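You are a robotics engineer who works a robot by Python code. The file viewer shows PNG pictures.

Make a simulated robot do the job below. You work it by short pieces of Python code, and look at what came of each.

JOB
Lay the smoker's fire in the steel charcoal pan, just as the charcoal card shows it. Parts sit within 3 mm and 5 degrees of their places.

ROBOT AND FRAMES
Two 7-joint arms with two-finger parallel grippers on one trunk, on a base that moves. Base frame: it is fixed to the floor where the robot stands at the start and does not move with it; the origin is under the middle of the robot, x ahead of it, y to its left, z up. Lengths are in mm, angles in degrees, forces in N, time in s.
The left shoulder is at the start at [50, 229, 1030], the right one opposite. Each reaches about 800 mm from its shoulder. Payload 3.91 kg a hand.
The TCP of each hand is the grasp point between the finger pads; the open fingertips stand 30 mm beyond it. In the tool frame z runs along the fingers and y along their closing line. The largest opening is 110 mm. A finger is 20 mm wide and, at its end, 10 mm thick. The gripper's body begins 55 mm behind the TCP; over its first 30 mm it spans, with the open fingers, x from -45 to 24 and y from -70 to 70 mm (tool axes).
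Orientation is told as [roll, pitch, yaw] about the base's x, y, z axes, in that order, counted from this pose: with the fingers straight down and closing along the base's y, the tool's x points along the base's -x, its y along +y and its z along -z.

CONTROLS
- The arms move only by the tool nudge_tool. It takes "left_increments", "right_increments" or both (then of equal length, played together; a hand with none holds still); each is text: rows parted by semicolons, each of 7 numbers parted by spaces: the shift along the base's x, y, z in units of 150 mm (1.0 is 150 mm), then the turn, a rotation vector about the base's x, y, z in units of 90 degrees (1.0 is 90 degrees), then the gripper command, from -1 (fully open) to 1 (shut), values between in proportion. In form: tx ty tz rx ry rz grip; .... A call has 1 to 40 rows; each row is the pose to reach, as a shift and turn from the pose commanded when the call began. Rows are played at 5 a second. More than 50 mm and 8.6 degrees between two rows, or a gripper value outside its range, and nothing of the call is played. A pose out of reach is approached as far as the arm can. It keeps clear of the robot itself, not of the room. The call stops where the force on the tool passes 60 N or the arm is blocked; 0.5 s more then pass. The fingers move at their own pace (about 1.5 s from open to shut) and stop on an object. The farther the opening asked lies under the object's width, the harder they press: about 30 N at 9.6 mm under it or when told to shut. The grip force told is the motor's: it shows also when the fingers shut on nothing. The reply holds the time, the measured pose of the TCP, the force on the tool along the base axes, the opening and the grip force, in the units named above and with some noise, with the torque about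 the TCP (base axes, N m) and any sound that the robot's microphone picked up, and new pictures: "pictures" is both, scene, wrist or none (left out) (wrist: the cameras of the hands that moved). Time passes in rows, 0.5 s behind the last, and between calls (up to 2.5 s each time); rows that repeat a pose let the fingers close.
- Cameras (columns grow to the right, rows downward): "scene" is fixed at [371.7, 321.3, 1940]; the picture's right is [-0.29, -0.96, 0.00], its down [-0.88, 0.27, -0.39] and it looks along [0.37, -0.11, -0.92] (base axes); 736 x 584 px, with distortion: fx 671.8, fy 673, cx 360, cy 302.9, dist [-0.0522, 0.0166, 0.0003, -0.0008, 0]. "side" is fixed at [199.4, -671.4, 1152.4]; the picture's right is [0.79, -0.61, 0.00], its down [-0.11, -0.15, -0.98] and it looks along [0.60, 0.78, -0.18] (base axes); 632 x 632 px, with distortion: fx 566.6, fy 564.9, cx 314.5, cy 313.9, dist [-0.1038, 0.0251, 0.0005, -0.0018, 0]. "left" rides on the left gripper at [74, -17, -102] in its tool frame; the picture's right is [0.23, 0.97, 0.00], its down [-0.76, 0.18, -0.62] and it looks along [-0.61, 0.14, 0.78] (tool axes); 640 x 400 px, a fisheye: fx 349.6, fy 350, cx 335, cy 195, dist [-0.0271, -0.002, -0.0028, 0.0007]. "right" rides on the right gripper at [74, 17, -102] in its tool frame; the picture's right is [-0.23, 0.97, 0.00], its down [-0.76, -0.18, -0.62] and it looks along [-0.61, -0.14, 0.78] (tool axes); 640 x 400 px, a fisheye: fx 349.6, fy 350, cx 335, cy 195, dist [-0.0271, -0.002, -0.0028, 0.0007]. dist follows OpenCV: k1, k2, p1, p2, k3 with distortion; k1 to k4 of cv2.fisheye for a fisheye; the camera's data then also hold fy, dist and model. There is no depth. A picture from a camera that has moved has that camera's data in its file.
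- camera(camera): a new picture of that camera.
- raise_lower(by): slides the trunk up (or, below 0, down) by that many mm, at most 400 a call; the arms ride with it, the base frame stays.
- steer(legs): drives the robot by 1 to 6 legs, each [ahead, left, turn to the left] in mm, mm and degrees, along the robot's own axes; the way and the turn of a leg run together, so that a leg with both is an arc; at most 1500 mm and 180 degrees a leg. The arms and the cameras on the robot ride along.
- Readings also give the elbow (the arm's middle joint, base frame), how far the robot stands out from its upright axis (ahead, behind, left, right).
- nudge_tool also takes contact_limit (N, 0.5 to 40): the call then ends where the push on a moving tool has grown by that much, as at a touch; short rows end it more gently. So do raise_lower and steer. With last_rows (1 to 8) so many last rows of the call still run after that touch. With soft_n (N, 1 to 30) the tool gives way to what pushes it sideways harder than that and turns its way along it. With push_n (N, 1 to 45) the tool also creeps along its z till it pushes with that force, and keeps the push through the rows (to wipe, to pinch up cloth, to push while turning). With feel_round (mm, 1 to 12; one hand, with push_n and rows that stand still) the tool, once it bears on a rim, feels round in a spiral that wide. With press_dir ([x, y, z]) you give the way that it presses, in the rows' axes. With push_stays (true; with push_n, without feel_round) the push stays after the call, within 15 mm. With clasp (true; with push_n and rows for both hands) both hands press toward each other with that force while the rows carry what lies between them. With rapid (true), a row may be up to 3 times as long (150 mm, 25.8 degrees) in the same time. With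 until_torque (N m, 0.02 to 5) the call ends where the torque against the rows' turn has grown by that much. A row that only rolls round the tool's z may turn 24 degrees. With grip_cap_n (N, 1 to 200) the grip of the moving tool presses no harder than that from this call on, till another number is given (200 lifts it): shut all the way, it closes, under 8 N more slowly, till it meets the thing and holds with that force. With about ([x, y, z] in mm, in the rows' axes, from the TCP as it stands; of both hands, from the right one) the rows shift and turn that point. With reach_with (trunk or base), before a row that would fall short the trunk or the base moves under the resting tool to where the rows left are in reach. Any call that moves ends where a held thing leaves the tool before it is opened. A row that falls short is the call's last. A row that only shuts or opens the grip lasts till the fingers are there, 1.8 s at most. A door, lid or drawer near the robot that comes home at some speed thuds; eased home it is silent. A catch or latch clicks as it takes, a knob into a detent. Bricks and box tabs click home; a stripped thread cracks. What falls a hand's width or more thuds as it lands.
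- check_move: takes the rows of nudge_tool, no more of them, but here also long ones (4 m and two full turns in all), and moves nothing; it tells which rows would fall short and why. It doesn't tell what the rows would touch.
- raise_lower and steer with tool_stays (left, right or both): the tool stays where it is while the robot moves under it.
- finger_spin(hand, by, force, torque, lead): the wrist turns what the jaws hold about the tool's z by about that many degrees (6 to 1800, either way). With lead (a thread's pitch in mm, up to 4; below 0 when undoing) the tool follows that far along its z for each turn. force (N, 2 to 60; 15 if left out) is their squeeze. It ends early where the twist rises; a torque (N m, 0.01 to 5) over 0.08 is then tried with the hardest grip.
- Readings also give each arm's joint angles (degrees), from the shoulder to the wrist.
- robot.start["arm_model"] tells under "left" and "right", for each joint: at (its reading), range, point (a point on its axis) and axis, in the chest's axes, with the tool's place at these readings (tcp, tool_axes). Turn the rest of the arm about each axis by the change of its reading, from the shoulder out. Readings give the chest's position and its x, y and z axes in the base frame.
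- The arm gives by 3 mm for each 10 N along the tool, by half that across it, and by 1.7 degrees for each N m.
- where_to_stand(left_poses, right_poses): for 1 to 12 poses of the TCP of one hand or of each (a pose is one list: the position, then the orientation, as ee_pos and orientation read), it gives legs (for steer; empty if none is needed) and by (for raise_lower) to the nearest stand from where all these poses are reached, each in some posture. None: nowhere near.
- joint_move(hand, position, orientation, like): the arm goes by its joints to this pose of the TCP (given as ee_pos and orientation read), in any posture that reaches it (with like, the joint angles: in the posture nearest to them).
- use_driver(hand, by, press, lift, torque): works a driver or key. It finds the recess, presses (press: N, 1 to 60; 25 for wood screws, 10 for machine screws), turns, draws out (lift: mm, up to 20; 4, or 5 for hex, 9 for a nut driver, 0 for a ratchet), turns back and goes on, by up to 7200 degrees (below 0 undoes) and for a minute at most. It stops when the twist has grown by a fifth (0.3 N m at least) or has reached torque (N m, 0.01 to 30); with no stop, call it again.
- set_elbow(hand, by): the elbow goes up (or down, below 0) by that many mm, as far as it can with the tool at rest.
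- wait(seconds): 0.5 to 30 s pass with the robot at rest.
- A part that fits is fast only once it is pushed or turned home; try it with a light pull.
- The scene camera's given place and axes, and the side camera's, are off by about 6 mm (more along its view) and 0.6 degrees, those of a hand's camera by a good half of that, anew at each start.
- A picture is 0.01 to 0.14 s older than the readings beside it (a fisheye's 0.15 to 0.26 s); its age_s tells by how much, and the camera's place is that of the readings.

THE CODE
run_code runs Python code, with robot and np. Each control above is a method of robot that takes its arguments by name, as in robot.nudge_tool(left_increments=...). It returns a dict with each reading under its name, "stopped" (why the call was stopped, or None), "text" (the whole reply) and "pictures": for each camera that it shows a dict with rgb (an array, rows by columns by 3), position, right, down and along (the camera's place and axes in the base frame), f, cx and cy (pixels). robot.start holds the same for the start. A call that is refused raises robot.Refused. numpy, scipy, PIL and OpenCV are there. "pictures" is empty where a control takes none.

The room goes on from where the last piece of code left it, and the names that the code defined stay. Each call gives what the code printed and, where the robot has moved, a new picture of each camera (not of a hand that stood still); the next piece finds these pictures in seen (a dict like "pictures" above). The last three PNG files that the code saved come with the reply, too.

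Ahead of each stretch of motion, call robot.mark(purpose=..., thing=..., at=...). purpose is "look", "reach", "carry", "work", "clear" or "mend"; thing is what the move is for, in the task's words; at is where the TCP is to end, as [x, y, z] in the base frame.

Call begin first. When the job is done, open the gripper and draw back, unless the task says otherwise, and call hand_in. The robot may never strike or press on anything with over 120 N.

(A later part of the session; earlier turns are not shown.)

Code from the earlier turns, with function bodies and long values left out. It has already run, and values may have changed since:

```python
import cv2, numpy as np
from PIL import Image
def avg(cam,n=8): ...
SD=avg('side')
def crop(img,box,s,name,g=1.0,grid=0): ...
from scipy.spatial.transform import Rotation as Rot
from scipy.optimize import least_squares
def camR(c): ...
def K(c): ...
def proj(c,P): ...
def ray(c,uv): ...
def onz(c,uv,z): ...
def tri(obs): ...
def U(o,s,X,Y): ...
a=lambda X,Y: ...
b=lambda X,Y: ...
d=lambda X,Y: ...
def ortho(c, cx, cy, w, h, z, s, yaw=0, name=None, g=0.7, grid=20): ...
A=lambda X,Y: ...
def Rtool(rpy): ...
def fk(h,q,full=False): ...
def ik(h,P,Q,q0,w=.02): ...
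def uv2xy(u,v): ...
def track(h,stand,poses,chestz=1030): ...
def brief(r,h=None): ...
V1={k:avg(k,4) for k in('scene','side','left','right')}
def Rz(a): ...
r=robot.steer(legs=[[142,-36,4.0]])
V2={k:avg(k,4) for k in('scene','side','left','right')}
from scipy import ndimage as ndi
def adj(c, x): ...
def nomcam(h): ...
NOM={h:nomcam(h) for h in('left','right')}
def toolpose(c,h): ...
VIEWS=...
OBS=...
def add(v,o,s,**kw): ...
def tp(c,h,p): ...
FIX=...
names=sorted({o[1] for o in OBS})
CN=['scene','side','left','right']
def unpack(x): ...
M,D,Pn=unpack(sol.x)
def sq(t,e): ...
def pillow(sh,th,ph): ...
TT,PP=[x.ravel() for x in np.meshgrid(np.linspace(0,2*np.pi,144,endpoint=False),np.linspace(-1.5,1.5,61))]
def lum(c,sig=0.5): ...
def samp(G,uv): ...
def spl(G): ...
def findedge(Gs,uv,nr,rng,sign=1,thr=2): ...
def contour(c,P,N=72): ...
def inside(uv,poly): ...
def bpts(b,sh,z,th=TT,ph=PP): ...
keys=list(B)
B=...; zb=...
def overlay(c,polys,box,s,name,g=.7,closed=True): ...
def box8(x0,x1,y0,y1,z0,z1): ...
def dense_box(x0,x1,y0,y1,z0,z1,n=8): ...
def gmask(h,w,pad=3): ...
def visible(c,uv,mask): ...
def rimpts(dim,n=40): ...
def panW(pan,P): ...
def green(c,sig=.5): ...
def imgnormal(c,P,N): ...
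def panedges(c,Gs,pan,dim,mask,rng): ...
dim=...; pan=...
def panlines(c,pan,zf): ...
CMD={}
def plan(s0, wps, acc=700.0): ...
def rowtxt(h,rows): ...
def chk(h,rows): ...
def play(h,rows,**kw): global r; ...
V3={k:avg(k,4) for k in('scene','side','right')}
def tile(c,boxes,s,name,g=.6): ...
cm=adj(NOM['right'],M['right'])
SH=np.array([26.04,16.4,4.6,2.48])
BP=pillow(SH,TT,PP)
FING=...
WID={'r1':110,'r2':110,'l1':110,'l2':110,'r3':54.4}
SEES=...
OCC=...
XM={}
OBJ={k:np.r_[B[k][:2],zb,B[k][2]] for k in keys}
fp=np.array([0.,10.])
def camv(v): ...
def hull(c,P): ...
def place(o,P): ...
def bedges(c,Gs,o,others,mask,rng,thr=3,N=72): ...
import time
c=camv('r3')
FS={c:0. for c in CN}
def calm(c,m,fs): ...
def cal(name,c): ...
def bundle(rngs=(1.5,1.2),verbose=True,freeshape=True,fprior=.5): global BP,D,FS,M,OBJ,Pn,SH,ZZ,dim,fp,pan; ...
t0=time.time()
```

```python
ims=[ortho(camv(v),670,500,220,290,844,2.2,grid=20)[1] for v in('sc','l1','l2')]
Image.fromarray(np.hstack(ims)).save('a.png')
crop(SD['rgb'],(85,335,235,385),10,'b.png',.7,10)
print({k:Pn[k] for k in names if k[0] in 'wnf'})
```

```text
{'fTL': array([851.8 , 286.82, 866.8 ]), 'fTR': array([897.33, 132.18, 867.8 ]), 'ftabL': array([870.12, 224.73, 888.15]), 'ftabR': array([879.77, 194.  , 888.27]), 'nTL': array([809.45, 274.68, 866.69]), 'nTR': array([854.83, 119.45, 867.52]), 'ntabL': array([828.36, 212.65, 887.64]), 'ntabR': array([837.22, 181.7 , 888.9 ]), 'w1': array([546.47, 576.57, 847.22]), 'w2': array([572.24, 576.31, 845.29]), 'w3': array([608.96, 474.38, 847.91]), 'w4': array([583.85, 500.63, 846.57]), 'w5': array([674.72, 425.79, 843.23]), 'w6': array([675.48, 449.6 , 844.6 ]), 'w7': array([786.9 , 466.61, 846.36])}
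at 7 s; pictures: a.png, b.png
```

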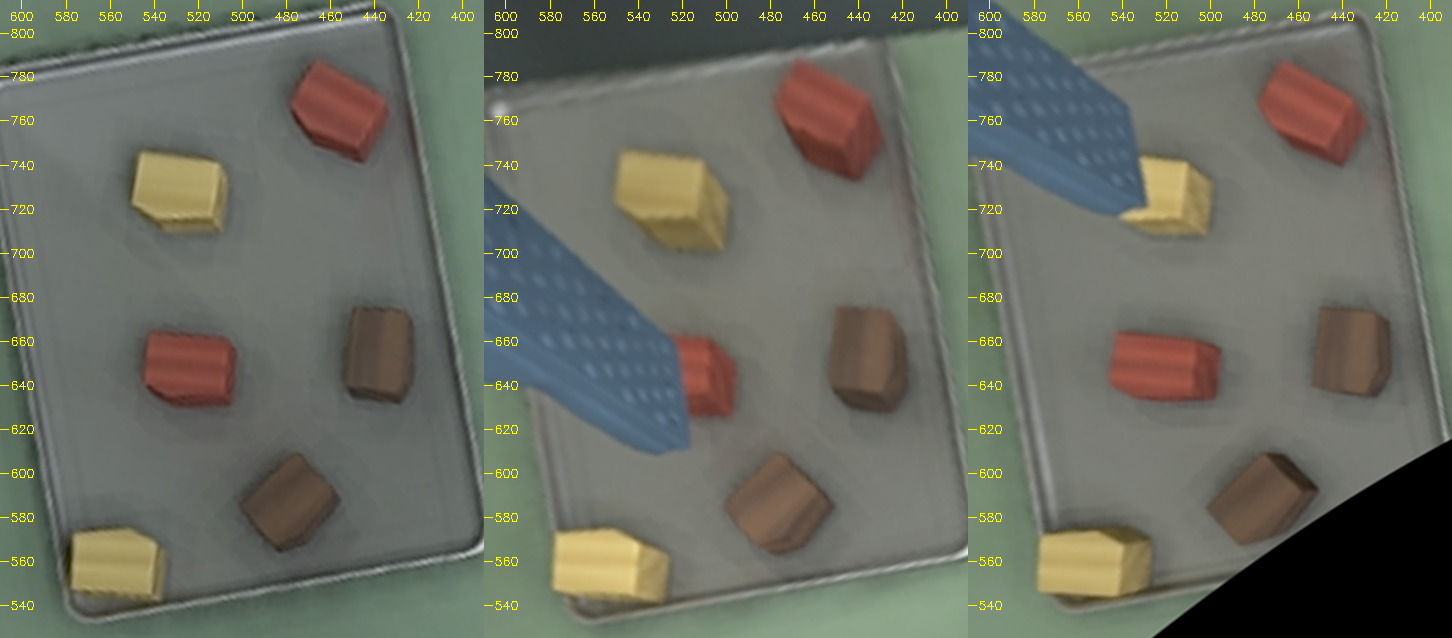

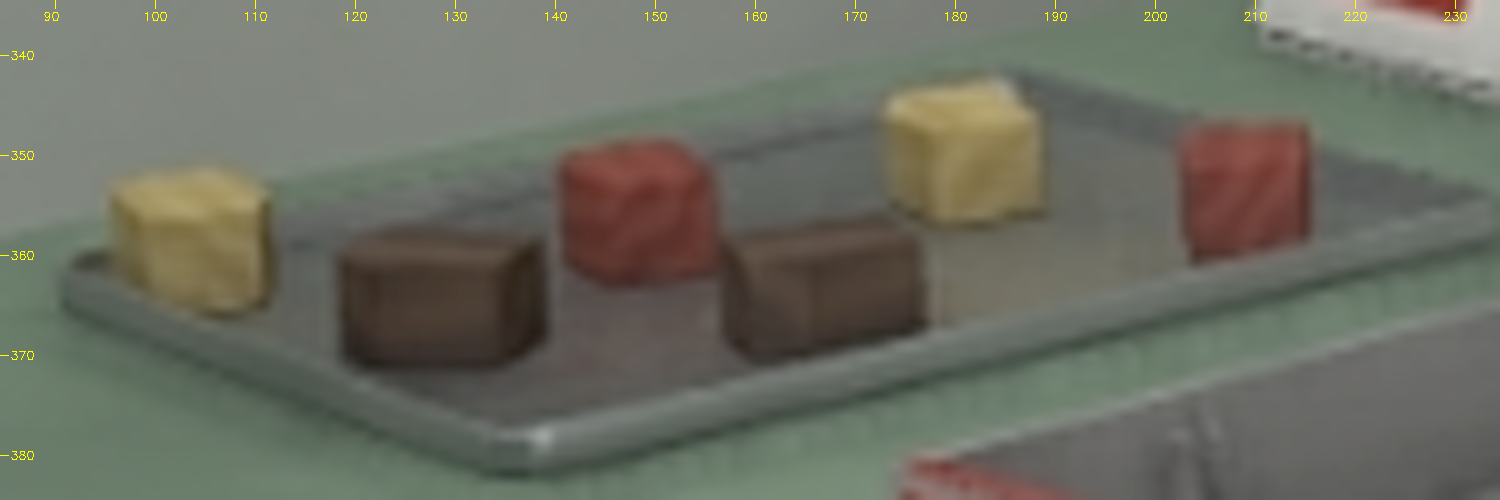

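```python
def PW(x,y): return (Rz(pan[3])@[x,y,0])[:2]+pan[:2]
def ck(h,L): print(robot.check_move(**{h+'_increments':rowtxt(h,np.array(L,float))})['text'])
py=pan[3]
ck('left',[[600,480,1000,40,60],[588,479,862,44,50],[*PW(-61,27),896,py,50],[657,437,862,87,50],[*PW(0,27),896,py,50],[766,455,862,-30,50],[*PW(-61,-81),896,py,50],[648,525,862,-3,50]])
ck('left',[[730,529,862,-5,50],[*PW(0,-81),896,py,50],[560,559,862,1,50],[*PW(61,81),896,py,50]])
ck('right',[[*PW(-61,75),870,py,50],[1053,-75,865,-89,60],[*PW(52,81),868,py-90,50],[1056,-143,865,-75,60],[*PW(-52,-81),868,py-90,50],[1027,8,865,-80,60],[*PW(0,81),868,py-90,50],[875,209,902,-74,20]])
```

```text
left hand would fall short: row 3 (row 3: joint 4 at its end (1 is at the shoulder); short by 175.0 mm and 17.0 degrees; another posture of the arm reaches the last pose; with reach_with the robot looks for a place from which the rows are in reach)
left hand would fall short: row 2, 3 (row 2: joint 1, 2 at its end (1 is at the shoulder); short by 105.0 mm and 3.0 degrees; another posture of the arm reaches the last pose; with reach_with the robot looks for a place from which the rows are in reach)
every row is in reach
at 7 s; pictures: scene, side
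```

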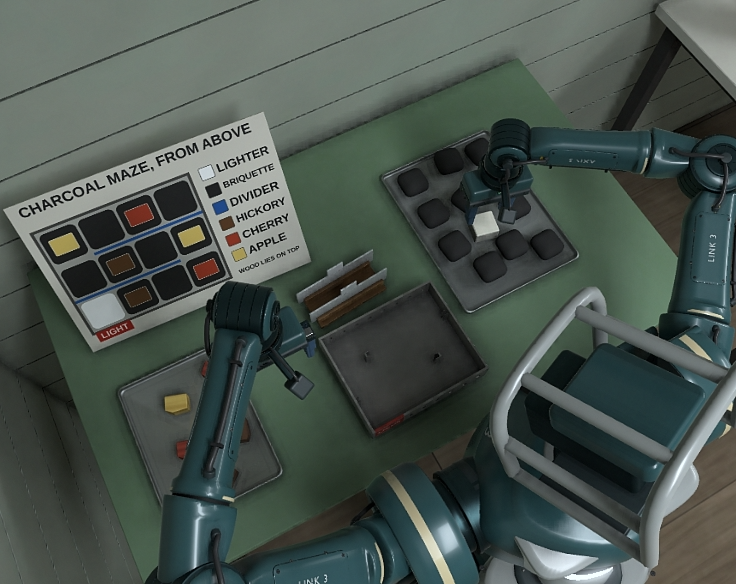

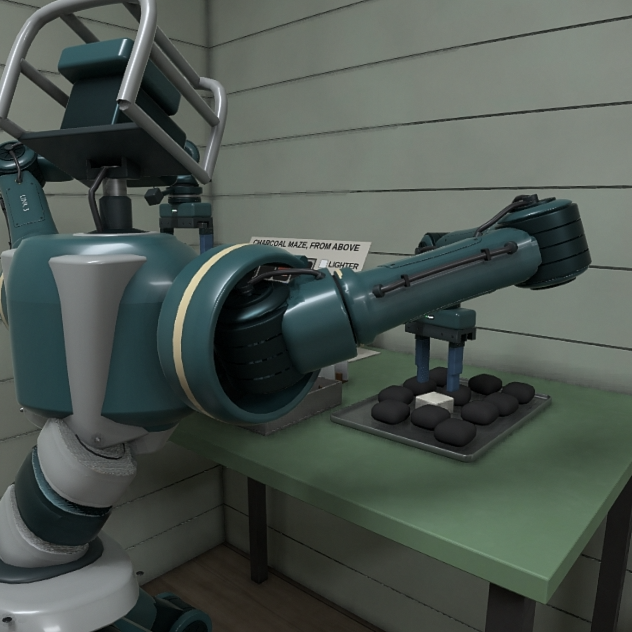

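```python
CH=np.array([397.3,9,1030.3]); HD=11.33
def track2(h,q,poses):
    Rb=Rz(HD); q=np.array(q,float); p0=None
    for P in poses:
        p1=Rb.T@(np.array(P[:3])-CH); y1=P[3]-HD
        if p0 is None: p0,y0=p1,y1
        for t in np.linspace(0,1,6)[1:]:
            q,e=ik(h,p0+(p1-p0)*t,Rtool([0,0,y0+(y1-y0)*t]),q)
        p0,y0=p1,y1
        print(np.round(P),np.round(q),round(e,1),'elbow',np.round(Rb@fk(h,q,True)[2][3]+CH))
LP=[[610,480,990,44],[588,479,862,44],[*PW(-61,27),896,py],[657,437,862,87],[*PW(0,27),896,py],[766,455,862,-30],[*PW(-61,-81),896,py],[648,525,862,-3],[*PW(61,-27),896,py],[730,529,862,-5],[*PW(0,-81),896,py],[560,559,862,1],[*PW(61,81),896,py]]
print(np.round(fk('left',[115,60,110,110,75,85,100])[0]),np.round(fk('left',[115,60,-110,110,-75,85,100])[0]))
for q in([115,80,-110,110,-75,85,-60],[115,80,-110,110,105,-85,100]):
    track2('left',q,LP); print()
```

```text
[  68.  493. -297.] [ 424.  267. -131.]
[610 480 990  44] [  49.   92.  -19.  118.  -74.  115. -117.] 0.0 elbow [ 349.  549. 1048.]
[588 479 862  44] [  45.  108.  -48.  128.  -81.   81. -123.] 0.0 elbow [ 295.  527. 1098.]
[632. 154. 896.  12.] [ 73.  28. -61. 139. -84. 115. -71.] 0.0 elbow [642. 426. 957.]
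[657 437 862  87] [ 58.  85. -52. 124. -89.  96. -66.] 0.0 elbow [ 382.  553. 1019.]
[691. 167. 896.  12.] [ 75.  31. -63. 128. -89. 113. -85.] 0.0 elbow [635. 438. 967.]
[766 455 862 -30] [ 102.   67. -102.  109.  -90.   89. -172.] 57.6 elbow [ 484.  542. 1056.]
[655.  49. 896.  12.] [109.  12. -94. 123. -74.  80. -70.] 0.0 elbow [ 677.  345. 1131.]
[648 525 862  -3] [ 118.   92. -113.  113.  -90.   95. -172.] 8.4 elbow [ 351.  550. 1027.]
[762. 127. 896.  12.] [ 112.   24. -104.  110.  -72.   79.  -97.] 0.0 elbow [ 648.  401. 1135.]
[730 529 862  -5] [  93.   77.  -90.   99.  -90.   93. -172.] 16.1 elbow [ 431.  553. 1035.]
[714.  62. 896.  12.] [ 99.  15. -88. 114. -80.  91. -80.] 0.0 elbow [ 685.  361. 1079.]
[560 559 862   1] [  90.  107.  -86.  121.  -90.   95. -172.] 34.4 elbow [ 273.  526. 1032.]
[739. 233. 896.  12.] [  95.   45.  -85.  119.  -83.   96. -104.] 0.0 elbow [ 588.  491. 1052.]

[610 480 990  44] [  48.   92.  -19.  118.  106. -115.   63.] 0.0 elbow [ 349.  549. 1048.]
[588 479 862  44] [ 45. 108. -48. 128.  99. -80.  57.] 0.0 elbow [ 295.  527. 1098.]
[632. 154. 896.  12.] [  73.   28.  -61.  139.   96. -115.  109.] 0.0 elbow [642. 426. 957.]
[657 437 862  87] [ 58.  85. -52. 124.  91. -96. 114.] 0.0 elbow [ 382.  553. 1019.]
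[691. 167. 896.  12.] [  75.   31.  -63.  128.   91. -113.   95.] 0.0 elbow [635. 438. 967.]
[766 455 862 -30] [  68.   65.  -58.  100.   83. -103.   -9.] 0.0 elbow [485. 539. 985.]
[655.  49. 896.  12.] [  79.    8.  -70.  123.   91. -111.  115.] 0.0 elbow [696. 326. 978.]
[648 525 862  -3] [ 62.  92. -59. 112.  92. -93.   5.] 0.0 elbow [ 349.  549. 1038.]
[762. 127. 896.  12.] [  80.   22.  -69.  110.   87. -110.   87.] 0.0 elbow [669. 395. 987.]
[730 529 862  -5] [ 70.  76. -62.  97.  86. -99.   3.] 0.0 elbow [ 434.  551. 1007.]
[714.  62. 896.  12.] [  82.   12.  -72.  114.   90. -108.  102.] 0.0 elbow [692. 347. 995.]
[560 559 862   1] [ 71. 110. -72. 117.  96. -87.  -3.] 0.0 elbow [ 262.  519. 1065.]
[739. 233. 896.  12.] [  83.   43.  -71.  119.   93. -105.   77.] 0.0 elbow [ 595.  485. 1010.]
at 7 s; pictures: none, as the robot has not moved
```

```python
Rb=Rz(HD); q1,e=ik('left',Rb.T@(np.array([590,480,990])-CH),Rtool([0,0,44-HD]),np.array([100,100,-100,125,100,-90,60.])); print(q1,e)
q0=np.array(r['left_joint angles'])
for t in np.linspace(0,1,9):
    P,Q,pts=fk('left',q0+(q1-q0)*t,True); print(np.round(Rb@P+CH),np.round(Rb@Q[:,2],2),'elbow',np.round(Rb@pts[3]+CH),'wrist',np.round(Rb@pts[5]+CH))
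track2('left',q1,LP[1:])
```

```text
[  76.55   95.74  -46.31  120.5   107.73 -115.     61.91] 0.07562826893849925
[ 674.  357. 1067.] [-0. -0. -1.] elbow [ 399.  477. 1235.] wrist [ 674.  357. 1257.]
[ 649.  399. 1071.] [ 0.02  0.02 -1.  ] elbow [ 361.  487. 1219.] wrist [ 645.  395. 1261.]
[ 625.  433. 1068.] [ 0.04  0.02 -1.  ] elbow [ 331.  496. 1196.] wrist [ 617.  428. 1257.]
[ 603.  457. 1057.] [ 0.05  0.01 -1.  ] elbow [ 308.  505. 1169.] wrist [ 594.  455. 1247.]
[ 587.  473. 1043.] [ 0.05 -0.01 -1.  ] elbow [ 295.  514. 1139.] wrist [ 578.  475. 1232.]
[ 579.  482. 1026.] [ 0.04 -0.03 -1.  ] elbow [ 292.  523. 1110.] wrist [ 571.  488. 1216.]
[ 577.  486. 1010.] [ 0.03 -0.04 -1.  ] elbow [ 297.  531. 1084.] wrist [ 571.  493. 1200.]
[582. 484. 998.] [ 0.02 -0.03 -1.  ] elbow [ 309.  538. 1062.] wrist [ 578.  490. 1188.]
[590. 480. 990.] [ 0. -0. -1.] elbow [ 328.  545. 1048.] wrist [ 590.  480. 1180.]
[588 479 862  44] [ 67. 104. -66. 128.  95. -88.  58.] 0.0 elbow [ 292.  533. 1060.]
[632. 154. 896.  12.] [  81.   32.  -68.  139.   98. -107.  108.] 0.0 elbow [639. 441. 996.]
[657 437 862  87] [ 71.  86. -66. 124.  92. -95. 114.] 0.0 elbow [ 381.  553. 1025.]
[691. 167. 896.  12.] [  82.   34.  -70.  128.   94. -106.   95.] 0.0 elbow [ 632.  449. 1000.]
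[766 455 862 -30] [  76.   67.  -68.  100.   86. -100.   -9.] 0.0 elbow [ 482.  542. 1003.]
[655.  49. 896.  12.] [  86.   10.  -76.  123.   94. -104.  115.] 0.0 elbow [ 697.  337. 1014.]
[648 525 862  -3] [ 73.  92. -70. 112.  92. -93.   5.] 0.0 elbow [ 349.  549. 1035.]
[762. 127. 896.  12.] [  86.   23.  -75.  110.   91. -104.   87.] 0.0 elbow [ 667.  404. 1015.]
[730 529 862  -5] [ 78.  76. -72.  97.  88. -97.   3.] 0.0 elbow [ 432.  552. 1018.]
[714.  62. 896.  12.] [  88.   13.  -78.  114.   93. -101.  102.] 0.0 elbow [ 691.  355. 1025.]
[560 559 862   1] [ 80. 109. -78. 117.  94. -90.  -3.] 0.0 elbow [ 262.  520. 1049.]
[739. 233. 896.  12.] [  88.   44.  -77.  119.   95. -101.   76.] 0.0 elbow [ 592.  489. 1028.]
at 7 s; pictures: none, as the robot has not moved
```

```python
q1,e=ik('left',Rb.T@(np.array([588,479,930])-CH),Rtool([0,0,44-HD]),np.array([95,103,-90,126,98,-100,60.])); print(q1,e)
robot.mark(purpose='reach',thing='hickory',at=[588,479,930])
r=robot.joint_move(hand='left',position=[588,479,930],orientation=[0,0,44],like=[float(x) for x in q1]); brief(r)
CMD['left']=np.array([588,479,930,44,110.])
V4={k:avg(k,4) for k in('scene','left','right')}; V4['r']=r
print(toolpose(V4['right'],'right')[0],toolpose(V4['left'],'left')[0])
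```

```text
[ 101.61   99.7   -81.27  125.8   100.52 -107.42   60.24] 0.0015312905560577825
stopped : None
time_s : 10.5
left_ee_pos : [588.3, 478.4, 929.8]
left_orientation : [-0.1, 0.0, 44.2]
left_ft_force : [-1.1, 0.0, -0.1]
left_torque : [0.0, -0.02, -0.03]
left_grip_width : 109.9
left_finger_force : 0.1
left_joint angles : [92.5, 99.8, -72.5, 125.5, 101.6, -106.3, 60.3]
left_elbow : [306.3, 539.7, 1030.7]
right_ee_pos : [901.7, -87.4, 899.5]
right_orientation : [-0.1, 0.1, -1.4]
right_ft_force : [-0.1, -0.6, 0.2]
right_torque : [0.0, 0.02, -0.05]
right_grip_width : 54.4
right_finger_force : 0.0
right_joint angles : [113.2, 41.0, -110.0, 97.7, -73.3, 83.8, -114.6]
right_elbow : [753.7, -344.0, 1116.7]
trunk travel left (down, up) : [-250.0, 253.0]
robot x, y, heading : [395.9, 8.4, 11.7]
stands out : [523.0, 295.0, 599.0, 489.0]
chest position : [398.3, 9.6, 1027.0]
chest axes : [[0.9806, 0.1962, 0.0], [-0.1962, 0.9806, 0.0], [0.0, 0.0, 1.0]]
[900.76 -87.17 900.76] [588.78 479.37 929.42]
at 11 s; pictures: scene, left, side
```

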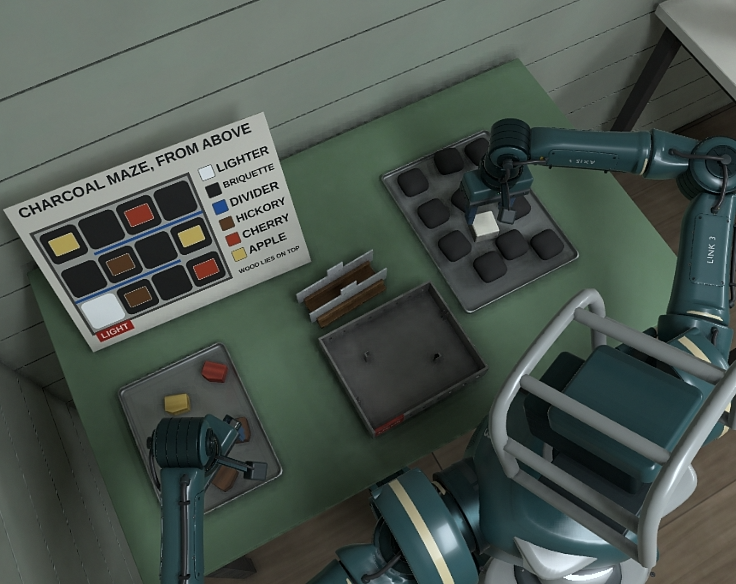

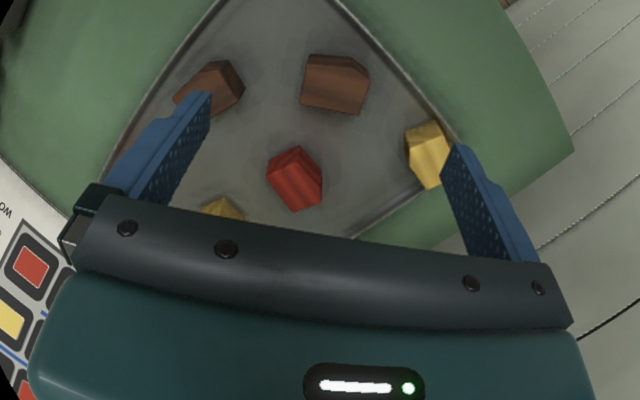

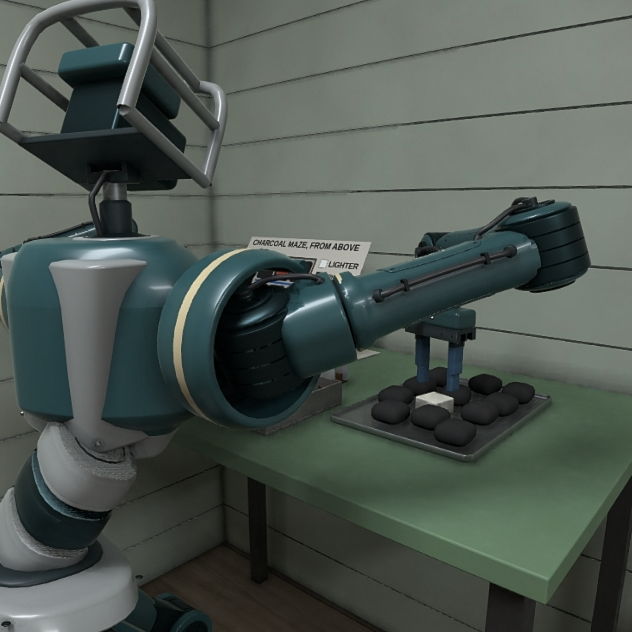

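```python
CMD['right']=np.array([901.4,-87.3,899.7,-1.2,54.])
L0=[896.8,-87.1]
robot.mark(purpose='reach',thing='lighter',at=[L0[0],L0[1],870])
rows=plan(CMD['right'],[([*L0,870,-1.2,54],90,0)])
rows=np.r_[rows,[[*L0,870,-1.2,54]],[[*L0,870,-1.2,39]]]
play('right',rows)
G1=avg('right',2)
if not 40<r['right_grip_width']<47: raise RuntimeError('grip')
t=PW(-61,74.5)
robot.mark(purpose='carry',thing='lighter',at=[t[0],t[1],873])
rows=plan(CMD['right'],[([*L0,935,-1.2,39],160,25),([*t,935,pan[3],39],230,14),([*t,920,pan[3],39],100,0)])
play('right',rows)
V5={k:avg(k,4) for k in('scene','right')}; V5['r']=r
c=cal('right',V5['right'])
_=overlay(c,panlines(c,pan,-36),(0,0,640,300),2.2,'a.png')
crop(G1['rgb'],(220,60,470,250),4,'b.png',.8)
```

```text
rows 5 stopped None t 12.0 | cmd [896.8 -87.1 870.   -1.2  39. ] | read-cmd [-1.5  1.2  0.5] cam-cmd [-1.52  2.57  0.93] rpy [ 0.24 -0.08 -1.5 ] | w 45.2 gf 17.0 F [-0.7, 1.1, -0.2]
   TEXT ["right joints allow a turn about the tool's z of: [290.0, -60.0]"]
rows 12 stopped None t 15.0 | cmd [621.51 200.42 920.    12.4   39.  ] | read-cmd [-3.51 -0.32  0.4 ] cam-cmd [-2.8  -0.56  0.42] rpy [ 0.24 -0.07 12.22] | w 45.1 gf 16.9 F [-0.2, -0.2, -0.5]
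   TEXT ["right joints allow a turn about the tool's z of: [180.0, -100.0]"]
at 15 s; pictures: scene, right, side, a.png, b.png
```

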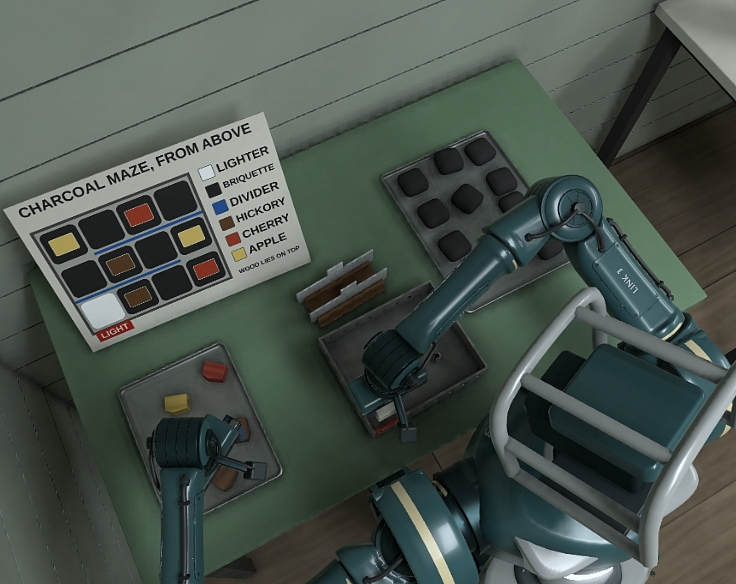

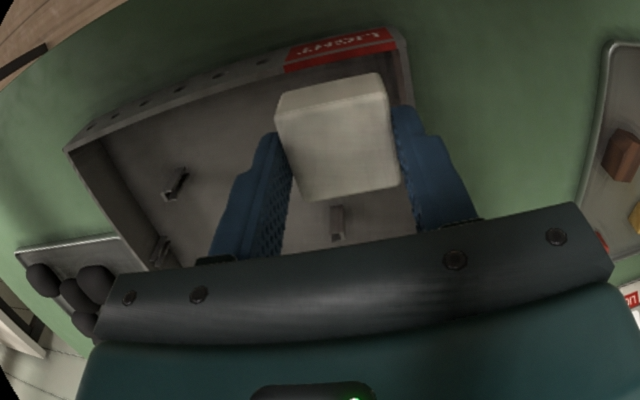

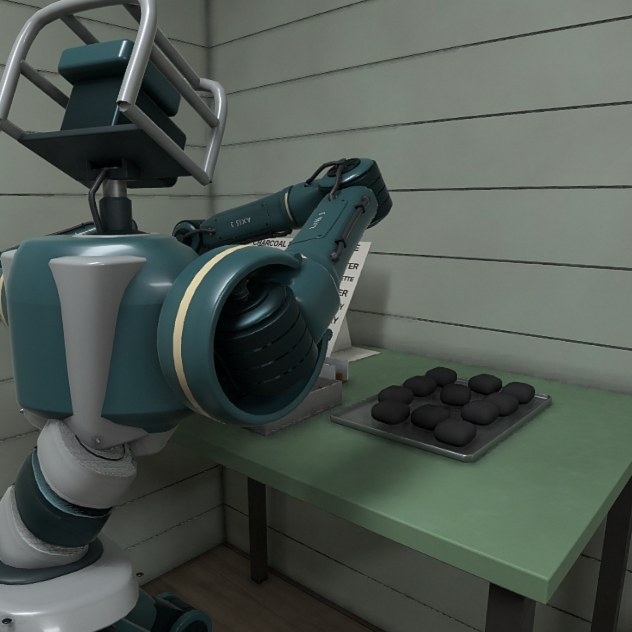

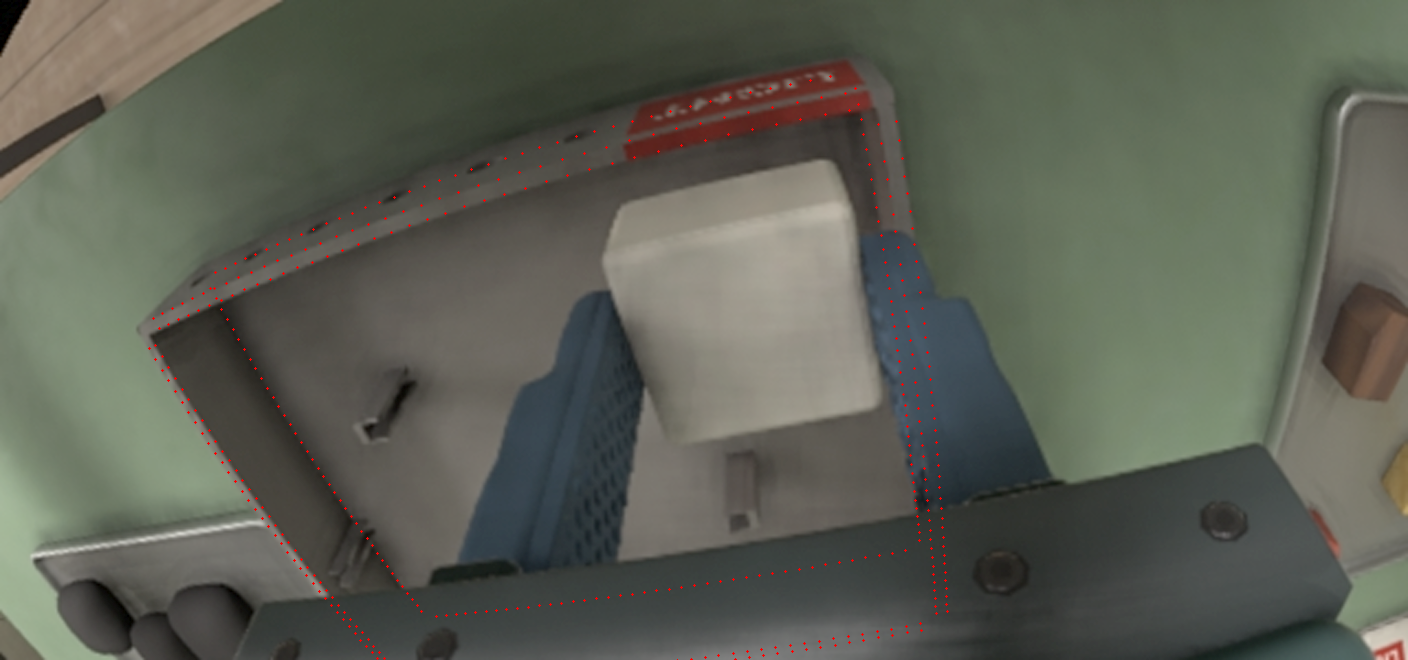

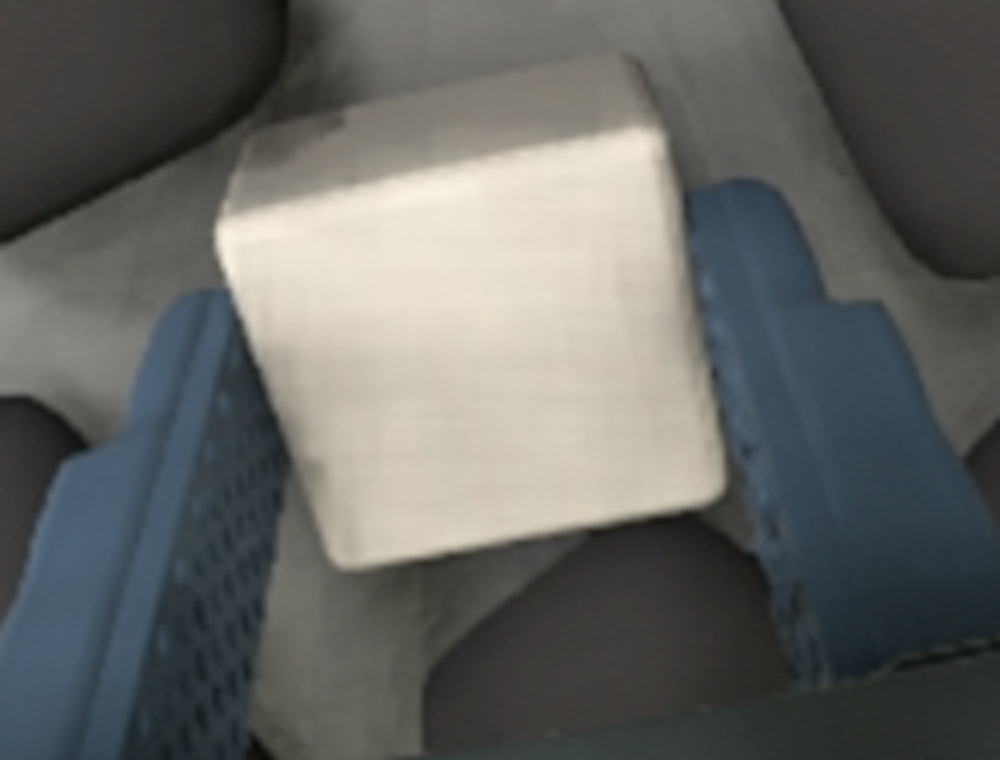

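```python
def mkview(h,c,r,extra=()):
    # the camera's pose from the mean of the picture's own pose and the arm's reading
    P,Q=toolpose(c,h); Ps=[P,np.array(r[h+'_ee_pos'])]+list(extra)
    Q=Rot.from_matrix([Q,Rtool(r[h+'_orientation'])]).mean().as_matrix(); P=np.mean(Ps,0)
    d=dict(c); n=NOM[h]; d['position']=P+Q@n['position']; d['right'],d['down'],d['along']=camR(n)@Q.T; return d
VIEWS['r1']=('right',mkview('right',V1['right'],V1['r'])); VIEWS['r2']=('right',mkview('right',V2['right'],V2['r']))
VIEWS['l1']=('left',mkview('left',V1['left'],V1['r'])); VIEWS['l2']=('left',mkview('left',V2['left'],V2['r']))
VIEWS['r3']=('right',mkview('right',V3['right'],V3['r'],[toolpose(V4['right'],'right')[0],V4['r']['right_ee_pos']]))
VIEWS['r5']=('right',mkview('right',V5['right'],V5['r'])); D['r5']=np.zeros(6); WID['r5']=45.2; SEES['r5']=['pan']
m=np.zeros((400,640),np.uint8); cv2.fillConvexPoly(m,np.array([(270,115),(278,88),(382,68),(392,95),(405,185),(305,207)],np.int32),1); XM['r5']=m
add('r5',(0,0),2.2,panNR=(137,328))
bundle(rngs=(2,2,1.5),fprior=.2)
c=camv('r5')
_=overlay(c,panlines(c,pan,-36),(40,10,440,290),3.5,'a.png',g=.5)
crop(V5['right']['rgb'],(255,60,435,250),6,'b.png',.6)
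```

```text
{'scene': array([ 0.01, -0.69, -3.32,  0.16,  0.3 ,  0.11]), 'side': array([-0.75,  0.4 ,  1.2 ,  0.26, -0.03,  0.15]), 'left': array([ 1.12,  4.19, -1.99, -0.14,  0.  ,  0.06]), 'right': array([-1.62,  2.96,  1.57,  0.27, -0.14, -0.08])}
{'r1': array([ 0.23, -0.23, -0.3 ]), 'l1': array([-0.29,  0.18,  0.07]), 'r2': array([-0.02, -0.1 , -0.14]), 'l2': array([ 0.19,  0.02, -0.22]), 'r3': array([-0.  ,  0.07,  0.34]), 'r5': array([-0.22, -0.03,  0.26])}
pan [697.02 140.66 860.91  12.4 ] [ 92.05 111.06] finger [0.83 9.46] z [838.94 840.91] shape [25.89 16.7   4.6   2.48] f% [-0.02 -0.   -0.07 -0.23] bias [ 0.03  0.09  0.   -0.06]
{'sc': (493, 0.15), 'scP': (294, 0.16), 'scp': (48, 0.42), 'scx': (6, 0.68), 'sd': (238, 0.22), 'sdp': (34, 0.29), 'sdx': (8, 0.2), 'r1': (373, 0.26), 'r1P': (189, 0.17), 'r1p': (20, 0.32), 'l1P': (188, 0.17), 'l1p': (30, 0.36), 'r2': (506, 0.26), 'r2P': (91, 0.18), 'r2p': (28, 0.4), 'l2P': (147, 0.17), 'l2p': (26, 0.34), 'r3': (166, 0.29), 'r5P': (89, 0.17), 'r5p': (2, 0.14), 'left': (8, 0.37), 'right': (14, 0.59), 'prior': (84, 0.27)}
at 15 s; pictures: a.png, b.png
```

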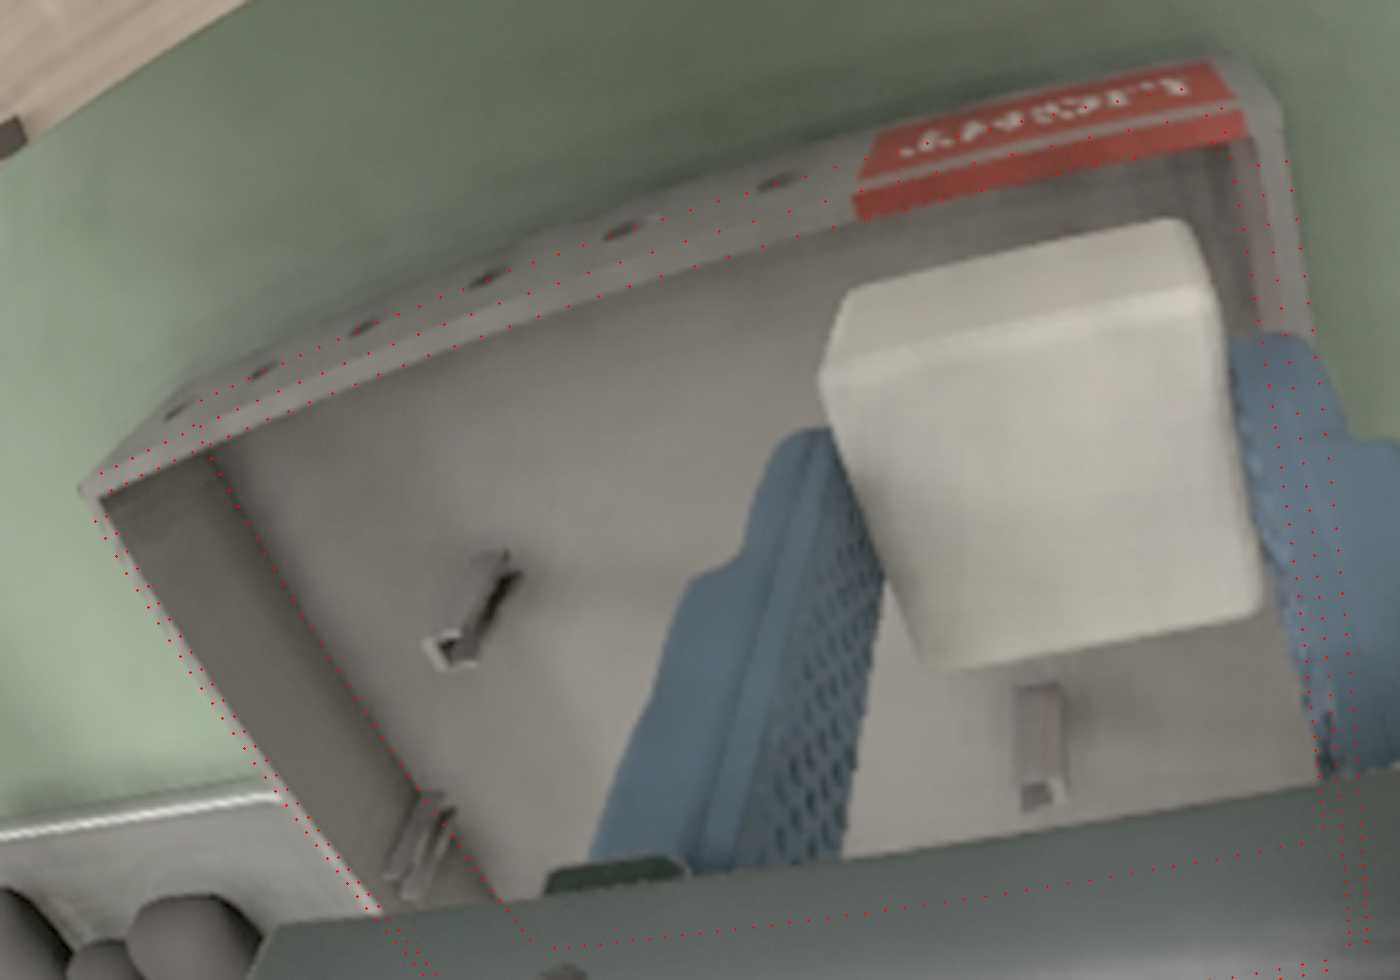

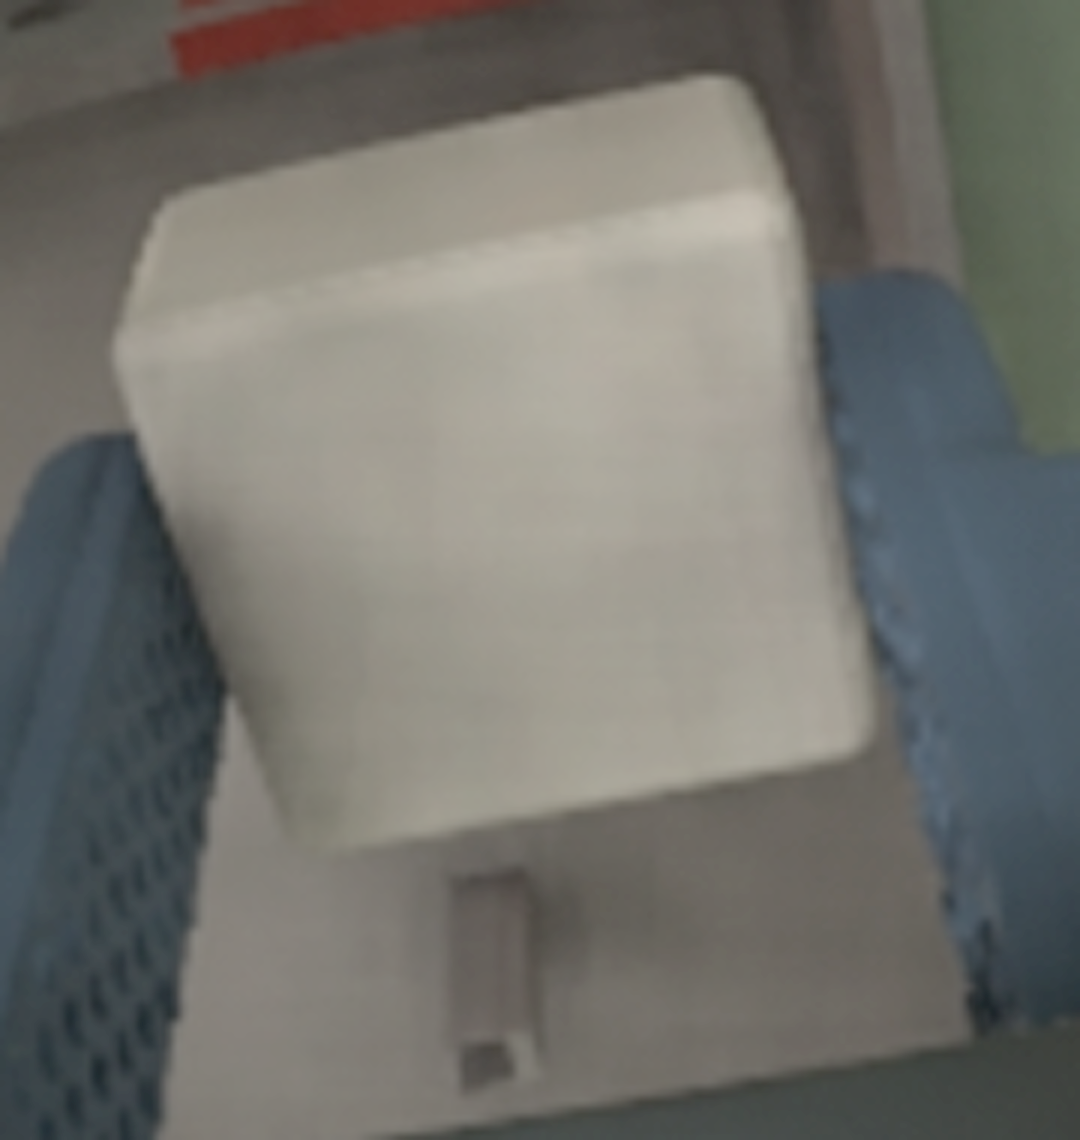

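```python
def greenmap(c):
    I=c['rgb'].astype(np.float32); L=ndi.gaussian_filter(I.mean(2),3)
    return spl(ndi.gaussian_filter(I[...,1]-(I[...,0]+I[...,2])/2,.5)*3)
_GC={}
def panedges(c,Gs,pan,dim,mask,rng):
    out=[]; key=id(c['rgb'])
    if key not in _GC: _GC[key]=(c['rgb'],greenmap(c))
    for off,sign in((2,-1),(-2,1)):
        P,N=rimpts(dim); Pl=P+N*off; Pw=panW(pan,Pl); Nw=N@Rz(pan[3]).T
        p,nr=imgnormal(c,Pw,Nw); e,ok,g=findedge(Gs,p,nr,rng,sign,2.5)
        if off>0:
            e2,ok2,g2=findedge(_GC[key][1],p,nr,rng,1,6); use=np.sum((c['position']-Pw)*Nw,1)<0
            e[use]=e2[use]; ok[use]=ok2[use]
        ok&=visible(c,p,mask); ok&=~((Pl[:,0]<-80)&(Pl[:,1]>48))
        out.append((off,np.where(ok)[0],e[ok],nr[ok]))
    return out
add('r5',(40,10),3.5,panNR=(80,489))
bundle(rngs=(2,2,1.5),fprior=.2)
c=camv('r5')
_=overlay(c,panlines(c,pan,-36),(40,10,440,290),3.5,'a.png',g=.5)
# the lighter in the tool frame: a box with rounded edges
def rbox(hx,hy,hz,rr):
    u=np.array([[np.cos(a)*np.cos(b),np.sin(a)*np.cos(b),np.sin(b)] for a in np.linspace(0,2*np.pi,24,endpoint=False)+.01 for b in np.linspace(-1.56,1.56,12)])
    return np.sign(u)*(np.array([hx,hy,hz])-rr)+u*rr
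def toolcam(h,img):
    c=cal(h,NOM[h]); c['rgb']=img['rgb']; return c
ct=toolcam('right',V5['right']); Gs=spl(lum(ct)); x=np.array([0,0,34,0,23,14.])
def lpts(x): return rbox(x[4],x[4],x[5],2)@Rz(x[3]).T+x[:3]
for rng in(5,3,2):
    i1,i2,f,p,nr=contour(ct,lpts(x),120); e,ok,g=findedge(Gs,p,nr,rng,-1,3)
    fr=lambda x:np.r_[np.sum((proj(ct,lpts(x)[i1]*(1-f[:,None])+lpts(x)[i2]*f[:,None])-e)*nr,1)[ok],(x[4]-23)*20,(x[5]-14)*1]
    s=least_squares(fr,x,loss='soft_l1',f_scale=.3); x=s.x; print(x,np.median(np.abs(s.fun)))
_=overlay(ct,[contour(ct,lpts(x),120)[3]],(255,60,435,220),6,'b.png')
def tcpv(v):
    n,c=VIEWS[v]; P,Q=toolpose(adj(c,D[v]),n); return P,Q
P,Q=tcpv('r5'); print('tcp',P,'in pan',(P-pan[:3])@Rz(pan[3]),'lighter',(P+Q@x[:3]-pan[:3])@Rz(pan[3]))
for uv in[(455,873),(533,873),(462,1090),(537,1083),(530,1035)]:
    print([((onz(c,[U((255,60),6,*uv)],z)-pan[:3])@Rz(pan[3]))[0].round(1).tolist() for z in(pan[2]-36,pan[2]-7)])
```

```text
{'scene': array([-0.18, -0.95, -3.41,  0.15,  0.31,  0.11]), 'side': array([-0.7 ,  0.37,  1.34,  0.26, -0.04,  0.15]), 'left': array([ 1.08,  4.26, -1.94, -0.12,  0.02,  0.06]), 'right': array([-1.67,  2.96,  1.48,  0.27, -0.12, -0.08])}
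{'r1': array([ 0.18, -0.25, -0.24]), 'l1': array([-0.2 ,  0.26, -0.01]), 'r2': array([-0.03, -0.14, -0.21]), 'l2': array([ 0.18,  0.02, -0.11]), 'r3': array([0.04, 0.04, 0.32]), 'r5': array([-0.32, -0.01,  0.25])}
pan [697.03 140.68 860.85  12.44] [ 92.07 111.1 ] finger [0.84 9.46] z [838.98 840.85] shape [25.89 16.7   4.6   2.48] f% [-0.01  0.   -0.1  -0.2 ] bias [ 0.02  0.08  0.   -0.07]
{'sc': (493, 0.16), 'scP': (283, 0.16), 'scp': (48, 0.42), 'scx': (6, 0.69), 'sd': (238, 0.19), 'sdp': (34, 0.31), 'sdx': (8, 0.19), 'r1': (373, 0.27), 'r1P': (182, 0.17), 'r1p': (20, 0.31), 'l1P': (167, 0.17), 'l1p': (30, 0.38), 'r2': (506, 0.26), 'r2P': (74, 0.48), 'r2p': (28, 0.4), 'l2P': (123, 0.33), 'l2p': (26, 0.34), 'r3': (166, 0.27), 'r5P': (100, 0.32), 'r5p': (4, 0.51), 'left': (8, 0.35), 'right': (14, 0.58), 'prior': (84, 0.28)}
[-2.64 -0.39 35.43  0.08 23.   13.97] 0.2374737324498368
[-2.65 -0.36 35.43  0.01 23.   13.98] 0.24193020869516377
[-2.63 -0.37 35.41  0.04 23.   13.98] 0.22231992829885883
tcp [618.48 199.64 920.2 ] in pan [-64.    74.5   59.34] lighter [-61.32  74.25  23.94]
[[24.8, 48.1, -36.0], [1.3, 54.2, -7.0]]
[[27.0, 57.5, -36.0], [3.2, 62.1, -7.0]]
[[62.2, 39.9, -36.0], [33.2, 47.2, -7.0]]
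[[63.2, 50.1, -36.0], [34.1, 55.8, -7.0]]
[[54.2, 51.1, -36.0], [26.3, 56.7, -7.0]]
at 15 s; pictures: a.png, b.png
```

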